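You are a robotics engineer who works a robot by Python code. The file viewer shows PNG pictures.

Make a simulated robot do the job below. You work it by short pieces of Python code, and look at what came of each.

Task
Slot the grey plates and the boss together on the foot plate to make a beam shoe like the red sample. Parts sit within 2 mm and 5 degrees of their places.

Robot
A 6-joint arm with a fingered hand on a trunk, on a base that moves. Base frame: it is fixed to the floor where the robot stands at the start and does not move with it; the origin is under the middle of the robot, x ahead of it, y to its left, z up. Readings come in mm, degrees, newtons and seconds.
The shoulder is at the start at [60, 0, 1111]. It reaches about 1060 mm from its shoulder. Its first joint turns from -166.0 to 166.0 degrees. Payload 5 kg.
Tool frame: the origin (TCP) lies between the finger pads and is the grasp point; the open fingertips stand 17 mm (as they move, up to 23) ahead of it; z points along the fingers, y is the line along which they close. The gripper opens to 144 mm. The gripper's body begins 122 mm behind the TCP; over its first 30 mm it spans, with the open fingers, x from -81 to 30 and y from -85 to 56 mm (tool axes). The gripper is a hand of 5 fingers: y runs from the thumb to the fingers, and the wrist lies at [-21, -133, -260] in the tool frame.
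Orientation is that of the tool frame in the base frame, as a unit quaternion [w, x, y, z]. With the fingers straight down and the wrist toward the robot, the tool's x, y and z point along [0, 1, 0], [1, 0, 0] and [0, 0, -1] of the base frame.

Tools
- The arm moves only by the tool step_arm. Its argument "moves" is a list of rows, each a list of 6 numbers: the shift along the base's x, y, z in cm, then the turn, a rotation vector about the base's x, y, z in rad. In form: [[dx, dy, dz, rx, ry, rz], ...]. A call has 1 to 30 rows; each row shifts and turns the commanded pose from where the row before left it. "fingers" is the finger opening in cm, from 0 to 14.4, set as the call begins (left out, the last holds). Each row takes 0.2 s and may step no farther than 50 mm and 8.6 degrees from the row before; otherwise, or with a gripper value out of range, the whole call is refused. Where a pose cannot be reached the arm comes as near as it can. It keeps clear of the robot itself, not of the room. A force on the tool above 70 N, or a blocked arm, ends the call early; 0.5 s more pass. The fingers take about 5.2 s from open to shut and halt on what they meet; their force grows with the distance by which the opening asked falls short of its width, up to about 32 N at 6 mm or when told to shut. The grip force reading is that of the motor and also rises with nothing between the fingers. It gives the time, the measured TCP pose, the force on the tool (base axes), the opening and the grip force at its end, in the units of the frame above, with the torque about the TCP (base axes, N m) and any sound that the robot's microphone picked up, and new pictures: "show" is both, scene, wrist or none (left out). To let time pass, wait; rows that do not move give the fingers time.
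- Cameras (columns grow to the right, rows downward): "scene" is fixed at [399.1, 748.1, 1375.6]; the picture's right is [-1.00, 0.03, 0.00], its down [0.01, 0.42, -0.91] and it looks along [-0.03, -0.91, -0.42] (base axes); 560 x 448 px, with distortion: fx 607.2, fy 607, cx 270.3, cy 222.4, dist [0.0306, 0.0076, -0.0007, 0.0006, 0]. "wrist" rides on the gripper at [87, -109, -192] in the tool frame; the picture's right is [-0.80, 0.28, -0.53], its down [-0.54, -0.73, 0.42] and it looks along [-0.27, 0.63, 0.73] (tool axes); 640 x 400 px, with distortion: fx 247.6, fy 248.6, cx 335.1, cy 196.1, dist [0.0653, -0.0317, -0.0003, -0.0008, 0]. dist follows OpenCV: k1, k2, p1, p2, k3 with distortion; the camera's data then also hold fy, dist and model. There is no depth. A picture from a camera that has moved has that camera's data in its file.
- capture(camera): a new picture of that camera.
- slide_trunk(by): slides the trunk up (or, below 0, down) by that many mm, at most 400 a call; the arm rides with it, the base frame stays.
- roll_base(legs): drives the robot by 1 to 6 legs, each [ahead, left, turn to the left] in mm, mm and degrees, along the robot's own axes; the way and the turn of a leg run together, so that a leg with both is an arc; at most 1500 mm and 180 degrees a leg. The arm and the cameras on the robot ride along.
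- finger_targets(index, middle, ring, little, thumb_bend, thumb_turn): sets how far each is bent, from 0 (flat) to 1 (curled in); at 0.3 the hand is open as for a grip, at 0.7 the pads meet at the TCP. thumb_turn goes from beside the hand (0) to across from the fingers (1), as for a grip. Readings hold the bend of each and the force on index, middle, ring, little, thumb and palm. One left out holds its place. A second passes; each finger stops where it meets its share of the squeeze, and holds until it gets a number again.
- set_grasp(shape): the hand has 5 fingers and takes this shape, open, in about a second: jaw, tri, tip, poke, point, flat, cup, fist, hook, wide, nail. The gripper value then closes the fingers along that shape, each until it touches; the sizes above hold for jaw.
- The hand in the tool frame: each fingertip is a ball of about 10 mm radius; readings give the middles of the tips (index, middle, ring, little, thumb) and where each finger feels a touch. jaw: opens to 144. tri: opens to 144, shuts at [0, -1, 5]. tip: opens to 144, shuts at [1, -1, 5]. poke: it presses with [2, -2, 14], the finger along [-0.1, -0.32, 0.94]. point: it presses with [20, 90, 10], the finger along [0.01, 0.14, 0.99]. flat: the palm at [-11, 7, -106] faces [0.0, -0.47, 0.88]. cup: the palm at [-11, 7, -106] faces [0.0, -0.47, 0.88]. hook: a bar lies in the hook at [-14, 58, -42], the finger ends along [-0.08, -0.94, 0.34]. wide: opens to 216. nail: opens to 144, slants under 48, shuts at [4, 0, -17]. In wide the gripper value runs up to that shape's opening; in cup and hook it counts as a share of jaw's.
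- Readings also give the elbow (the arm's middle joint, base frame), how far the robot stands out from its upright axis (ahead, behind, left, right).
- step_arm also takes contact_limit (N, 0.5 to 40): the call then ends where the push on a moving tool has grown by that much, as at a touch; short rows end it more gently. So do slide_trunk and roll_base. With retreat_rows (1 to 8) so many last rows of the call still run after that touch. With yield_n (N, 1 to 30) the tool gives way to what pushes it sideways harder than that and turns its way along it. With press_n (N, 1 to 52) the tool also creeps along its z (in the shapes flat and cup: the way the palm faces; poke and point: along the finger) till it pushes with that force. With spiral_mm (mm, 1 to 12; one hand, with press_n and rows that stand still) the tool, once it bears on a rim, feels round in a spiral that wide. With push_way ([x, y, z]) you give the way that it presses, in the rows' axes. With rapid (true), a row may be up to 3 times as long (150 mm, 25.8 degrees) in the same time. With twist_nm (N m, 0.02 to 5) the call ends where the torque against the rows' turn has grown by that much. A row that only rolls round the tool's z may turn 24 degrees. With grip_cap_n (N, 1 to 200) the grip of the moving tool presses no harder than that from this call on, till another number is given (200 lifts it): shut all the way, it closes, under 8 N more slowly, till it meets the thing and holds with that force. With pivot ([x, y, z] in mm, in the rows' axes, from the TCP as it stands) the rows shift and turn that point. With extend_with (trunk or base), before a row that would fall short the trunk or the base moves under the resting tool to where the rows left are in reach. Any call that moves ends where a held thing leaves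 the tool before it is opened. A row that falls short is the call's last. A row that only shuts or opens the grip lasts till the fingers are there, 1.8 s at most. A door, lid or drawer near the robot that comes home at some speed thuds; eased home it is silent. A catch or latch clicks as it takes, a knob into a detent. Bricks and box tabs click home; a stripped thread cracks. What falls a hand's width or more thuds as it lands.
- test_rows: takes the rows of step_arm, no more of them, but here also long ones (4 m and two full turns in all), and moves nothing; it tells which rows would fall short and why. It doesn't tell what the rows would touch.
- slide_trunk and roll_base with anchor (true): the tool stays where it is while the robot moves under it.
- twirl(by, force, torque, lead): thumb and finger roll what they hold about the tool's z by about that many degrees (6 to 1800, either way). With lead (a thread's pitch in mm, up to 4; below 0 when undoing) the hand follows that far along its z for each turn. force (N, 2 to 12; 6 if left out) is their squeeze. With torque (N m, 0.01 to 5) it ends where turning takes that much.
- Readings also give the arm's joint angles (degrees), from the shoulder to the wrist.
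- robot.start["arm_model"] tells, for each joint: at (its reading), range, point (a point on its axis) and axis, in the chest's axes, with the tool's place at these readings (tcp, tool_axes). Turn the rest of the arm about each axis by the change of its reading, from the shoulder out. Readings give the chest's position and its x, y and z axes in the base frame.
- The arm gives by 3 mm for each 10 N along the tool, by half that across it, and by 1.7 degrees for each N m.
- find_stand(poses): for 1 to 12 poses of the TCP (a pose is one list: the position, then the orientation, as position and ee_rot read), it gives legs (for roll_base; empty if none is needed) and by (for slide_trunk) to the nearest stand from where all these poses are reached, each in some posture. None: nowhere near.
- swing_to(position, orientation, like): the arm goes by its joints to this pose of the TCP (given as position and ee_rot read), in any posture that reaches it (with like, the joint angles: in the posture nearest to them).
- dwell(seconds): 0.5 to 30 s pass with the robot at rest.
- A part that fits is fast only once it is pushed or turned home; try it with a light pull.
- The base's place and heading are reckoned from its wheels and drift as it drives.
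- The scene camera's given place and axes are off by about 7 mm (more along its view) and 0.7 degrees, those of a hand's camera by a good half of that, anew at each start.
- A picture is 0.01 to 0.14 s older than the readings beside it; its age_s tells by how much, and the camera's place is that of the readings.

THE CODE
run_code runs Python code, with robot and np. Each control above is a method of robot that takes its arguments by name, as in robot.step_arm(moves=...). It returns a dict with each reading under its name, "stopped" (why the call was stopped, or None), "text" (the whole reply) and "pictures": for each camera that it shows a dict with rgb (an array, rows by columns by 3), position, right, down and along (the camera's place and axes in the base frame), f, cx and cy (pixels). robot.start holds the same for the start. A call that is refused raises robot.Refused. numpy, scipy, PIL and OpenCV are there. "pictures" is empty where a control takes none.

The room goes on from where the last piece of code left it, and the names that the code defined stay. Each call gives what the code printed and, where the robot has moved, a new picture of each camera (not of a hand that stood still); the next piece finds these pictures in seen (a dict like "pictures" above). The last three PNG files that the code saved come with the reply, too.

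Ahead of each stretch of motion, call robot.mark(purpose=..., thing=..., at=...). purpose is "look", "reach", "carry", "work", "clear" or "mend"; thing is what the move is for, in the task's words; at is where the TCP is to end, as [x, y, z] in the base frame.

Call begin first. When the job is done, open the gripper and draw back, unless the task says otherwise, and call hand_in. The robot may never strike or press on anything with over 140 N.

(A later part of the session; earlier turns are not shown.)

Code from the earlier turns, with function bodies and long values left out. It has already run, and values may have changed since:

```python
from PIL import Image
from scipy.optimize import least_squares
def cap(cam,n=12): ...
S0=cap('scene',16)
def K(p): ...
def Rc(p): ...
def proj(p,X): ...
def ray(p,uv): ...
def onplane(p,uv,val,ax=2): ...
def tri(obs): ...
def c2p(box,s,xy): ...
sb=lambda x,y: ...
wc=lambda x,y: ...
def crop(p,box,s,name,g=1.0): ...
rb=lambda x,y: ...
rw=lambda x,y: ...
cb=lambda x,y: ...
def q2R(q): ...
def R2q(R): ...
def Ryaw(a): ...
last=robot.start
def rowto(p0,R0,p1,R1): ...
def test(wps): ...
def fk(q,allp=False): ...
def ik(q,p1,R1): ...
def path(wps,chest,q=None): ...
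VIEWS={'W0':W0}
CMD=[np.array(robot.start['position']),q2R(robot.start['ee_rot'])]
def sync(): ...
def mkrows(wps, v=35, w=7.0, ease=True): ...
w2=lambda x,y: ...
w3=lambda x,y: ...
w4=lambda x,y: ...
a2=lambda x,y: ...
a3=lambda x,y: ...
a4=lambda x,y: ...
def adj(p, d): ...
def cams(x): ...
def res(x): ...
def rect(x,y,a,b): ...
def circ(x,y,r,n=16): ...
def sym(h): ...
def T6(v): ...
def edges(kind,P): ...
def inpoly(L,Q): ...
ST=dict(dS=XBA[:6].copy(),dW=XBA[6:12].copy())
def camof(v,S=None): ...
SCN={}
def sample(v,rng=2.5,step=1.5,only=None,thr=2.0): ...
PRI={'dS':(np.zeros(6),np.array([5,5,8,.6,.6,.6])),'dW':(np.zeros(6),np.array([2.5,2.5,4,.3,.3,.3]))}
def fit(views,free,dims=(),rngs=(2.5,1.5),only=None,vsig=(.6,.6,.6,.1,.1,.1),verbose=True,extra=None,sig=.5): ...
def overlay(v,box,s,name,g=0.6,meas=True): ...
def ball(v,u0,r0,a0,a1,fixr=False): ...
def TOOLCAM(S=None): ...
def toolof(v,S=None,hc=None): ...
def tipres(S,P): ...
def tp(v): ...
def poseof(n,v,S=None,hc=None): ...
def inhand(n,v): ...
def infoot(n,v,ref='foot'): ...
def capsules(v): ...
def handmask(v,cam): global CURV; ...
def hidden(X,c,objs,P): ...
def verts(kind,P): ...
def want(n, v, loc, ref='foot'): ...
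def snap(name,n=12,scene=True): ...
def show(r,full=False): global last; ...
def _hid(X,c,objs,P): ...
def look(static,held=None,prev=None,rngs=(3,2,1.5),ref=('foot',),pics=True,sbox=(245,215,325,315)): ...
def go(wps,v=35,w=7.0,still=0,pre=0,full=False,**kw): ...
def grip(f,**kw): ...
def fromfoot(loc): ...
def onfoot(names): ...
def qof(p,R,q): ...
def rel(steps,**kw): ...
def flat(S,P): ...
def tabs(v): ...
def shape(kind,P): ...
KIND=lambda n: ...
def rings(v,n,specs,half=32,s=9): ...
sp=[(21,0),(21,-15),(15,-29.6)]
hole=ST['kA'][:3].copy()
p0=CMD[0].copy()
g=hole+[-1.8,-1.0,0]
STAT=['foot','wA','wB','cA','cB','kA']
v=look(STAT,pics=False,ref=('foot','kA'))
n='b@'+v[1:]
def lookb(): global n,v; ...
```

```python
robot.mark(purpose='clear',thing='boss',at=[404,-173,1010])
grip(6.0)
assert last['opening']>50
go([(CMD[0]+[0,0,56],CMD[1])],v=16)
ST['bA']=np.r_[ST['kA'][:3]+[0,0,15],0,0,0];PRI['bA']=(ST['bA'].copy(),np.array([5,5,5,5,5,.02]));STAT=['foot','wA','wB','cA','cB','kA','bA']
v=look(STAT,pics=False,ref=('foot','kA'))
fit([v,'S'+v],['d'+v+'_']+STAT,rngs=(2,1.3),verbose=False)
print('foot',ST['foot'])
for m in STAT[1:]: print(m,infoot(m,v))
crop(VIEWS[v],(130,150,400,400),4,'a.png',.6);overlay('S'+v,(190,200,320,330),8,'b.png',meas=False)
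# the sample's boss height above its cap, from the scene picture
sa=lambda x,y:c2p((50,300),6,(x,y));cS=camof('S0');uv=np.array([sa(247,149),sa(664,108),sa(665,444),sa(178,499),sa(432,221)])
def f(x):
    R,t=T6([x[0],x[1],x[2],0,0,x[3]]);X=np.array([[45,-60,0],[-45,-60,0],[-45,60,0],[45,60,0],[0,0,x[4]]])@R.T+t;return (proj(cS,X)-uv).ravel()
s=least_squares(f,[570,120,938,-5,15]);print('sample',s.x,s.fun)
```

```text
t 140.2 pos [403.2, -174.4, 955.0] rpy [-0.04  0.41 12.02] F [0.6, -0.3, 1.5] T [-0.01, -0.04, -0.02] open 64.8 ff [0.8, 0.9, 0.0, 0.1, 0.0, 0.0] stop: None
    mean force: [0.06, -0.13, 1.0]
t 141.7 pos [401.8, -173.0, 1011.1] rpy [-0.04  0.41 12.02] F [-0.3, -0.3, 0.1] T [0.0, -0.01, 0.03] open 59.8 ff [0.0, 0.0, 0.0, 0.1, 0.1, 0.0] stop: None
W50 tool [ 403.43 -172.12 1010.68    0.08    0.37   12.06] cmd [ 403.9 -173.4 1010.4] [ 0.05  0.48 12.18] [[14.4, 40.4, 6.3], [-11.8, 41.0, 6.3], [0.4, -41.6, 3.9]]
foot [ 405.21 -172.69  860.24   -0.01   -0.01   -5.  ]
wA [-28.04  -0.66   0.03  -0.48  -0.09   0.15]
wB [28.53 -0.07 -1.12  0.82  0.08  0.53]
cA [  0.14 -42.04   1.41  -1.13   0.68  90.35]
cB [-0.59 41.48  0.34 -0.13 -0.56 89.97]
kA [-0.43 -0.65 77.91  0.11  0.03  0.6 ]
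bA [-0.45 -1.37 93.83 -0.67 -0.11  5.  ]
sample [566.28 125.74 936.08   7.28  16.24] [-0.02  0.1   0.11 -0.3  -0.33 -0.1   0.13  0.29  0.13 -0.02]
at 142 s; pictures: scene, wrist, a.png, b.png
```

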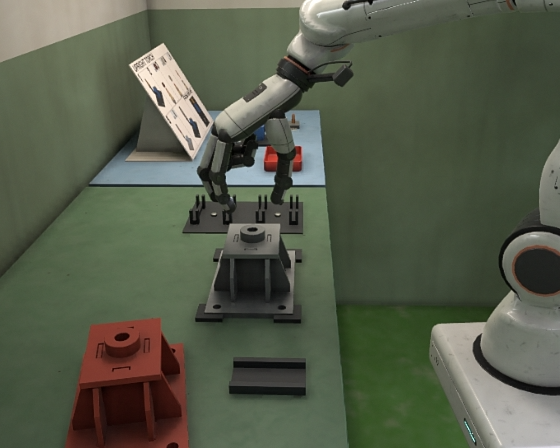

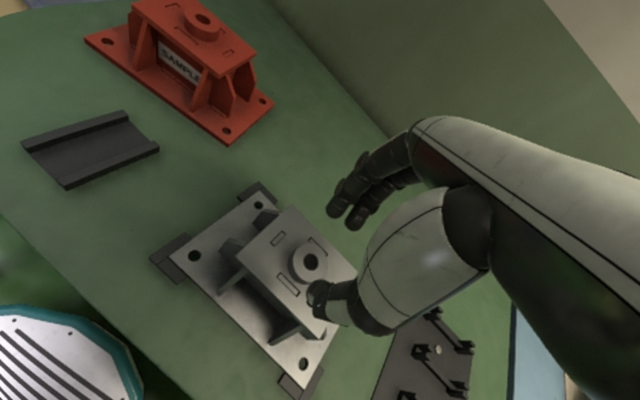

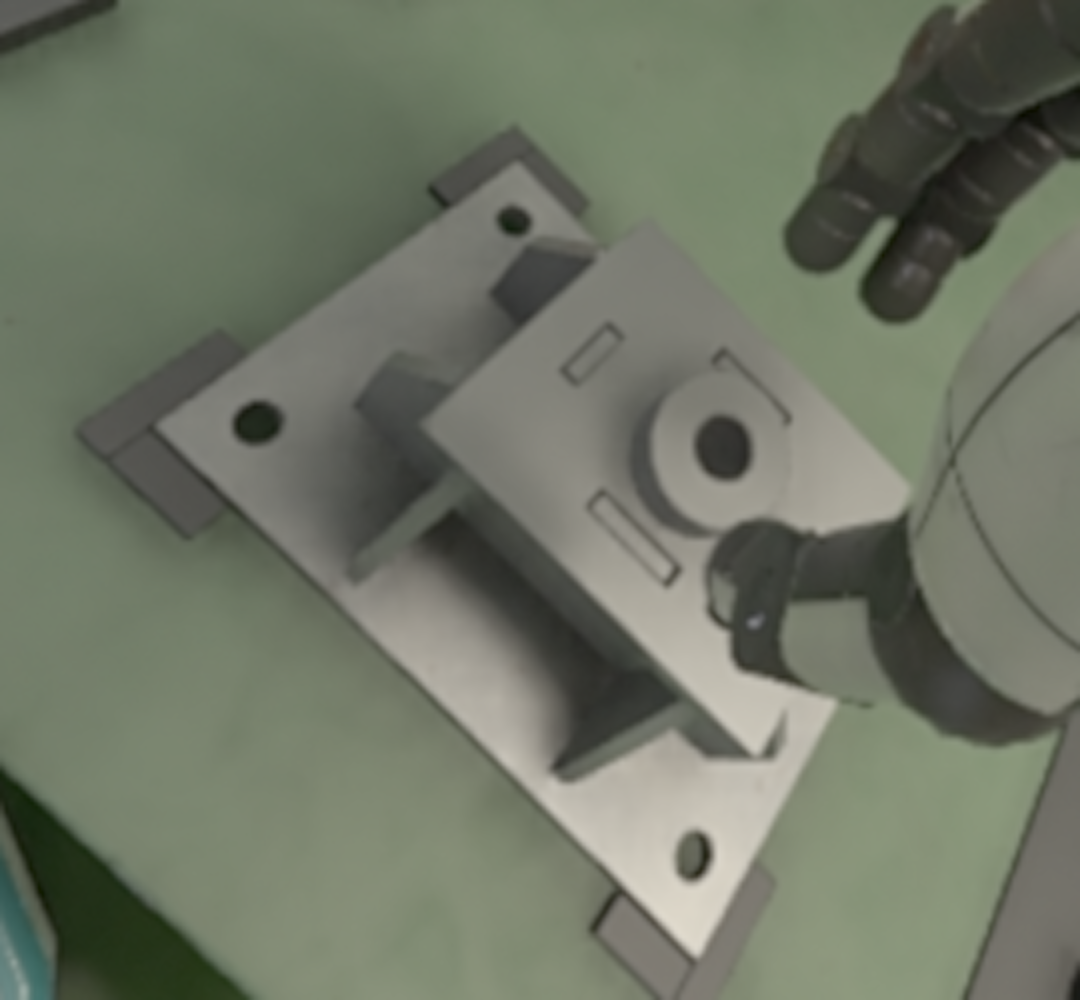

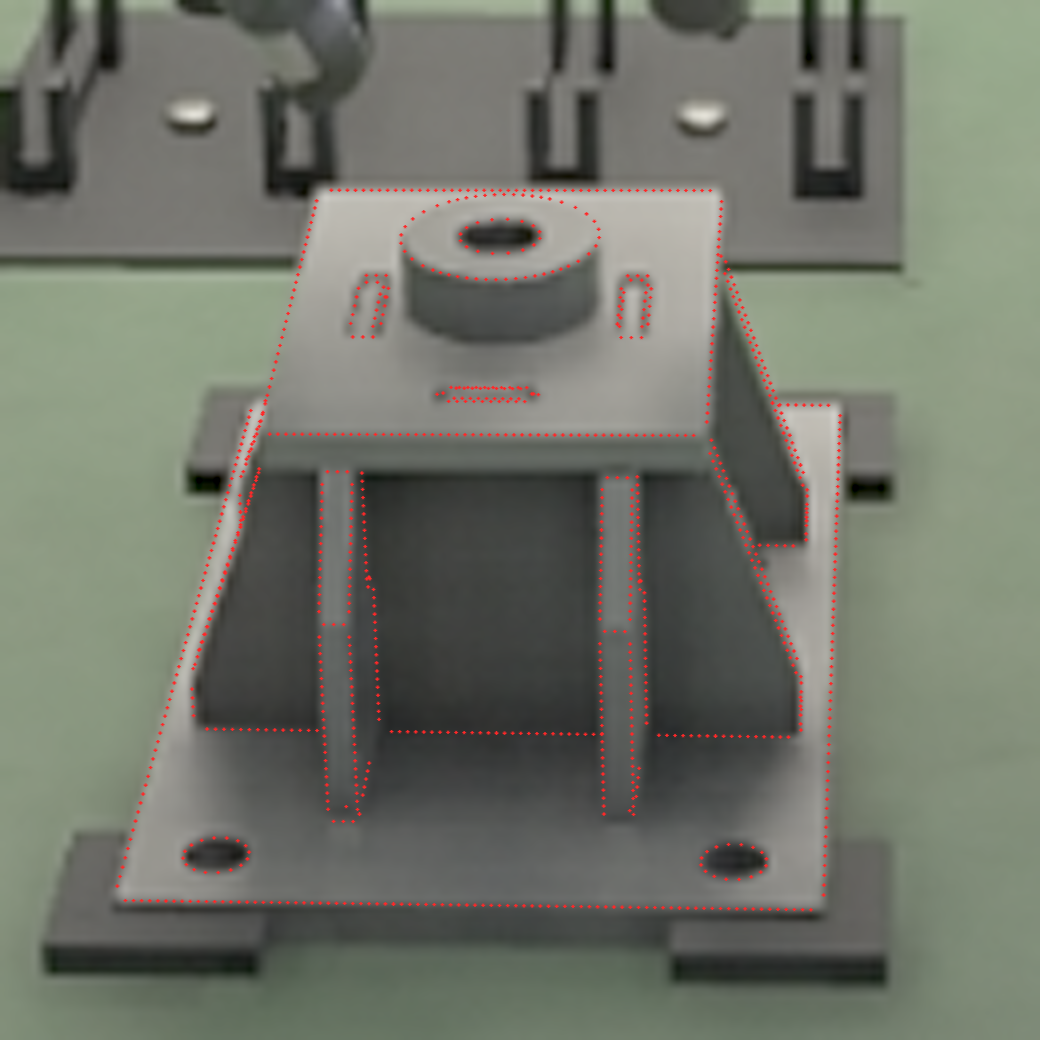

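```python
robot.mark(purpose='clear',thing='finished beam shoe',at=[400,-215,1100])
go([([400,-215,1100],CMD[1])],v=20,fingers=10)
SE=cap('scene',6)
d=np.abs(SE['rgbf']-S0['rgbf']*SE['rgbf'][250:440,:60].mean()/S0['rgbf'][250:440,:60].mean()).max(2)
Image.fromarray(np.hstack([SE['rgb'],np.repeat(np.clip(d*5,0,255).astype(np.uint8)[...,None],3,2)])).save('a.png')
```

```text
t 143.4 pos [398.3, -214.0, 1101.1] rpy [ 0.03  0.32 12.18] F [1.0, 0.1, 0.5] T [0.02, 0.01, -0.04] open 98.7 ff [0.0, 0.0, 0.0, 0.0, 0.1, 0.0] stop: None
at 143 s; pictures: scene, wrist, a.png
```

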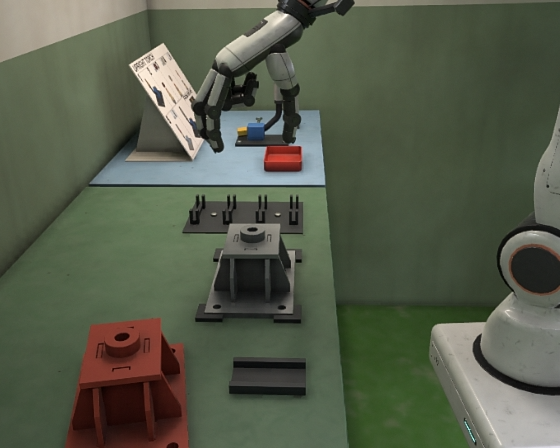

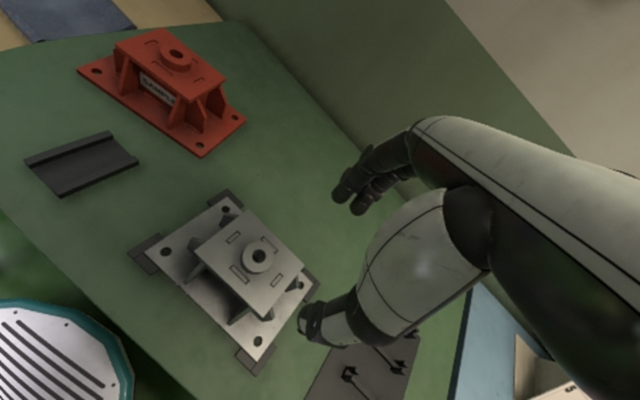

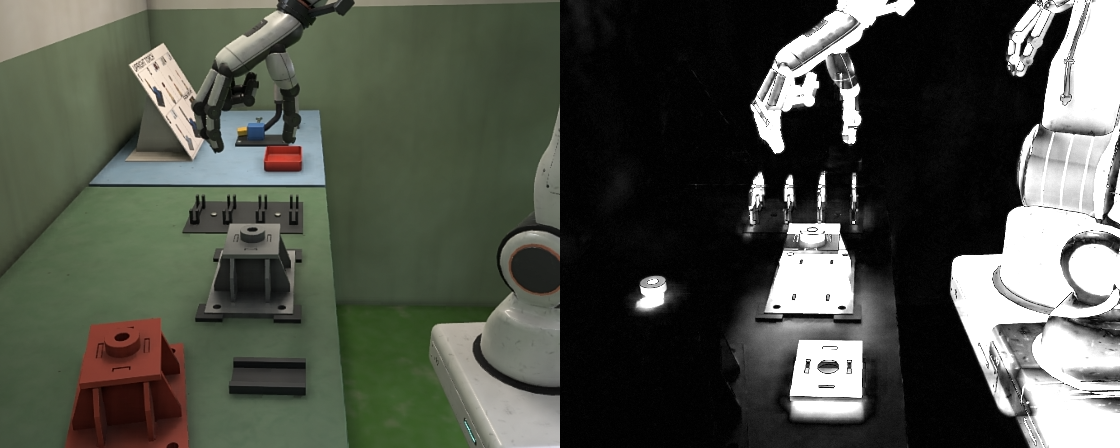

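Request:
hand_in()

```text
Handed in.
```

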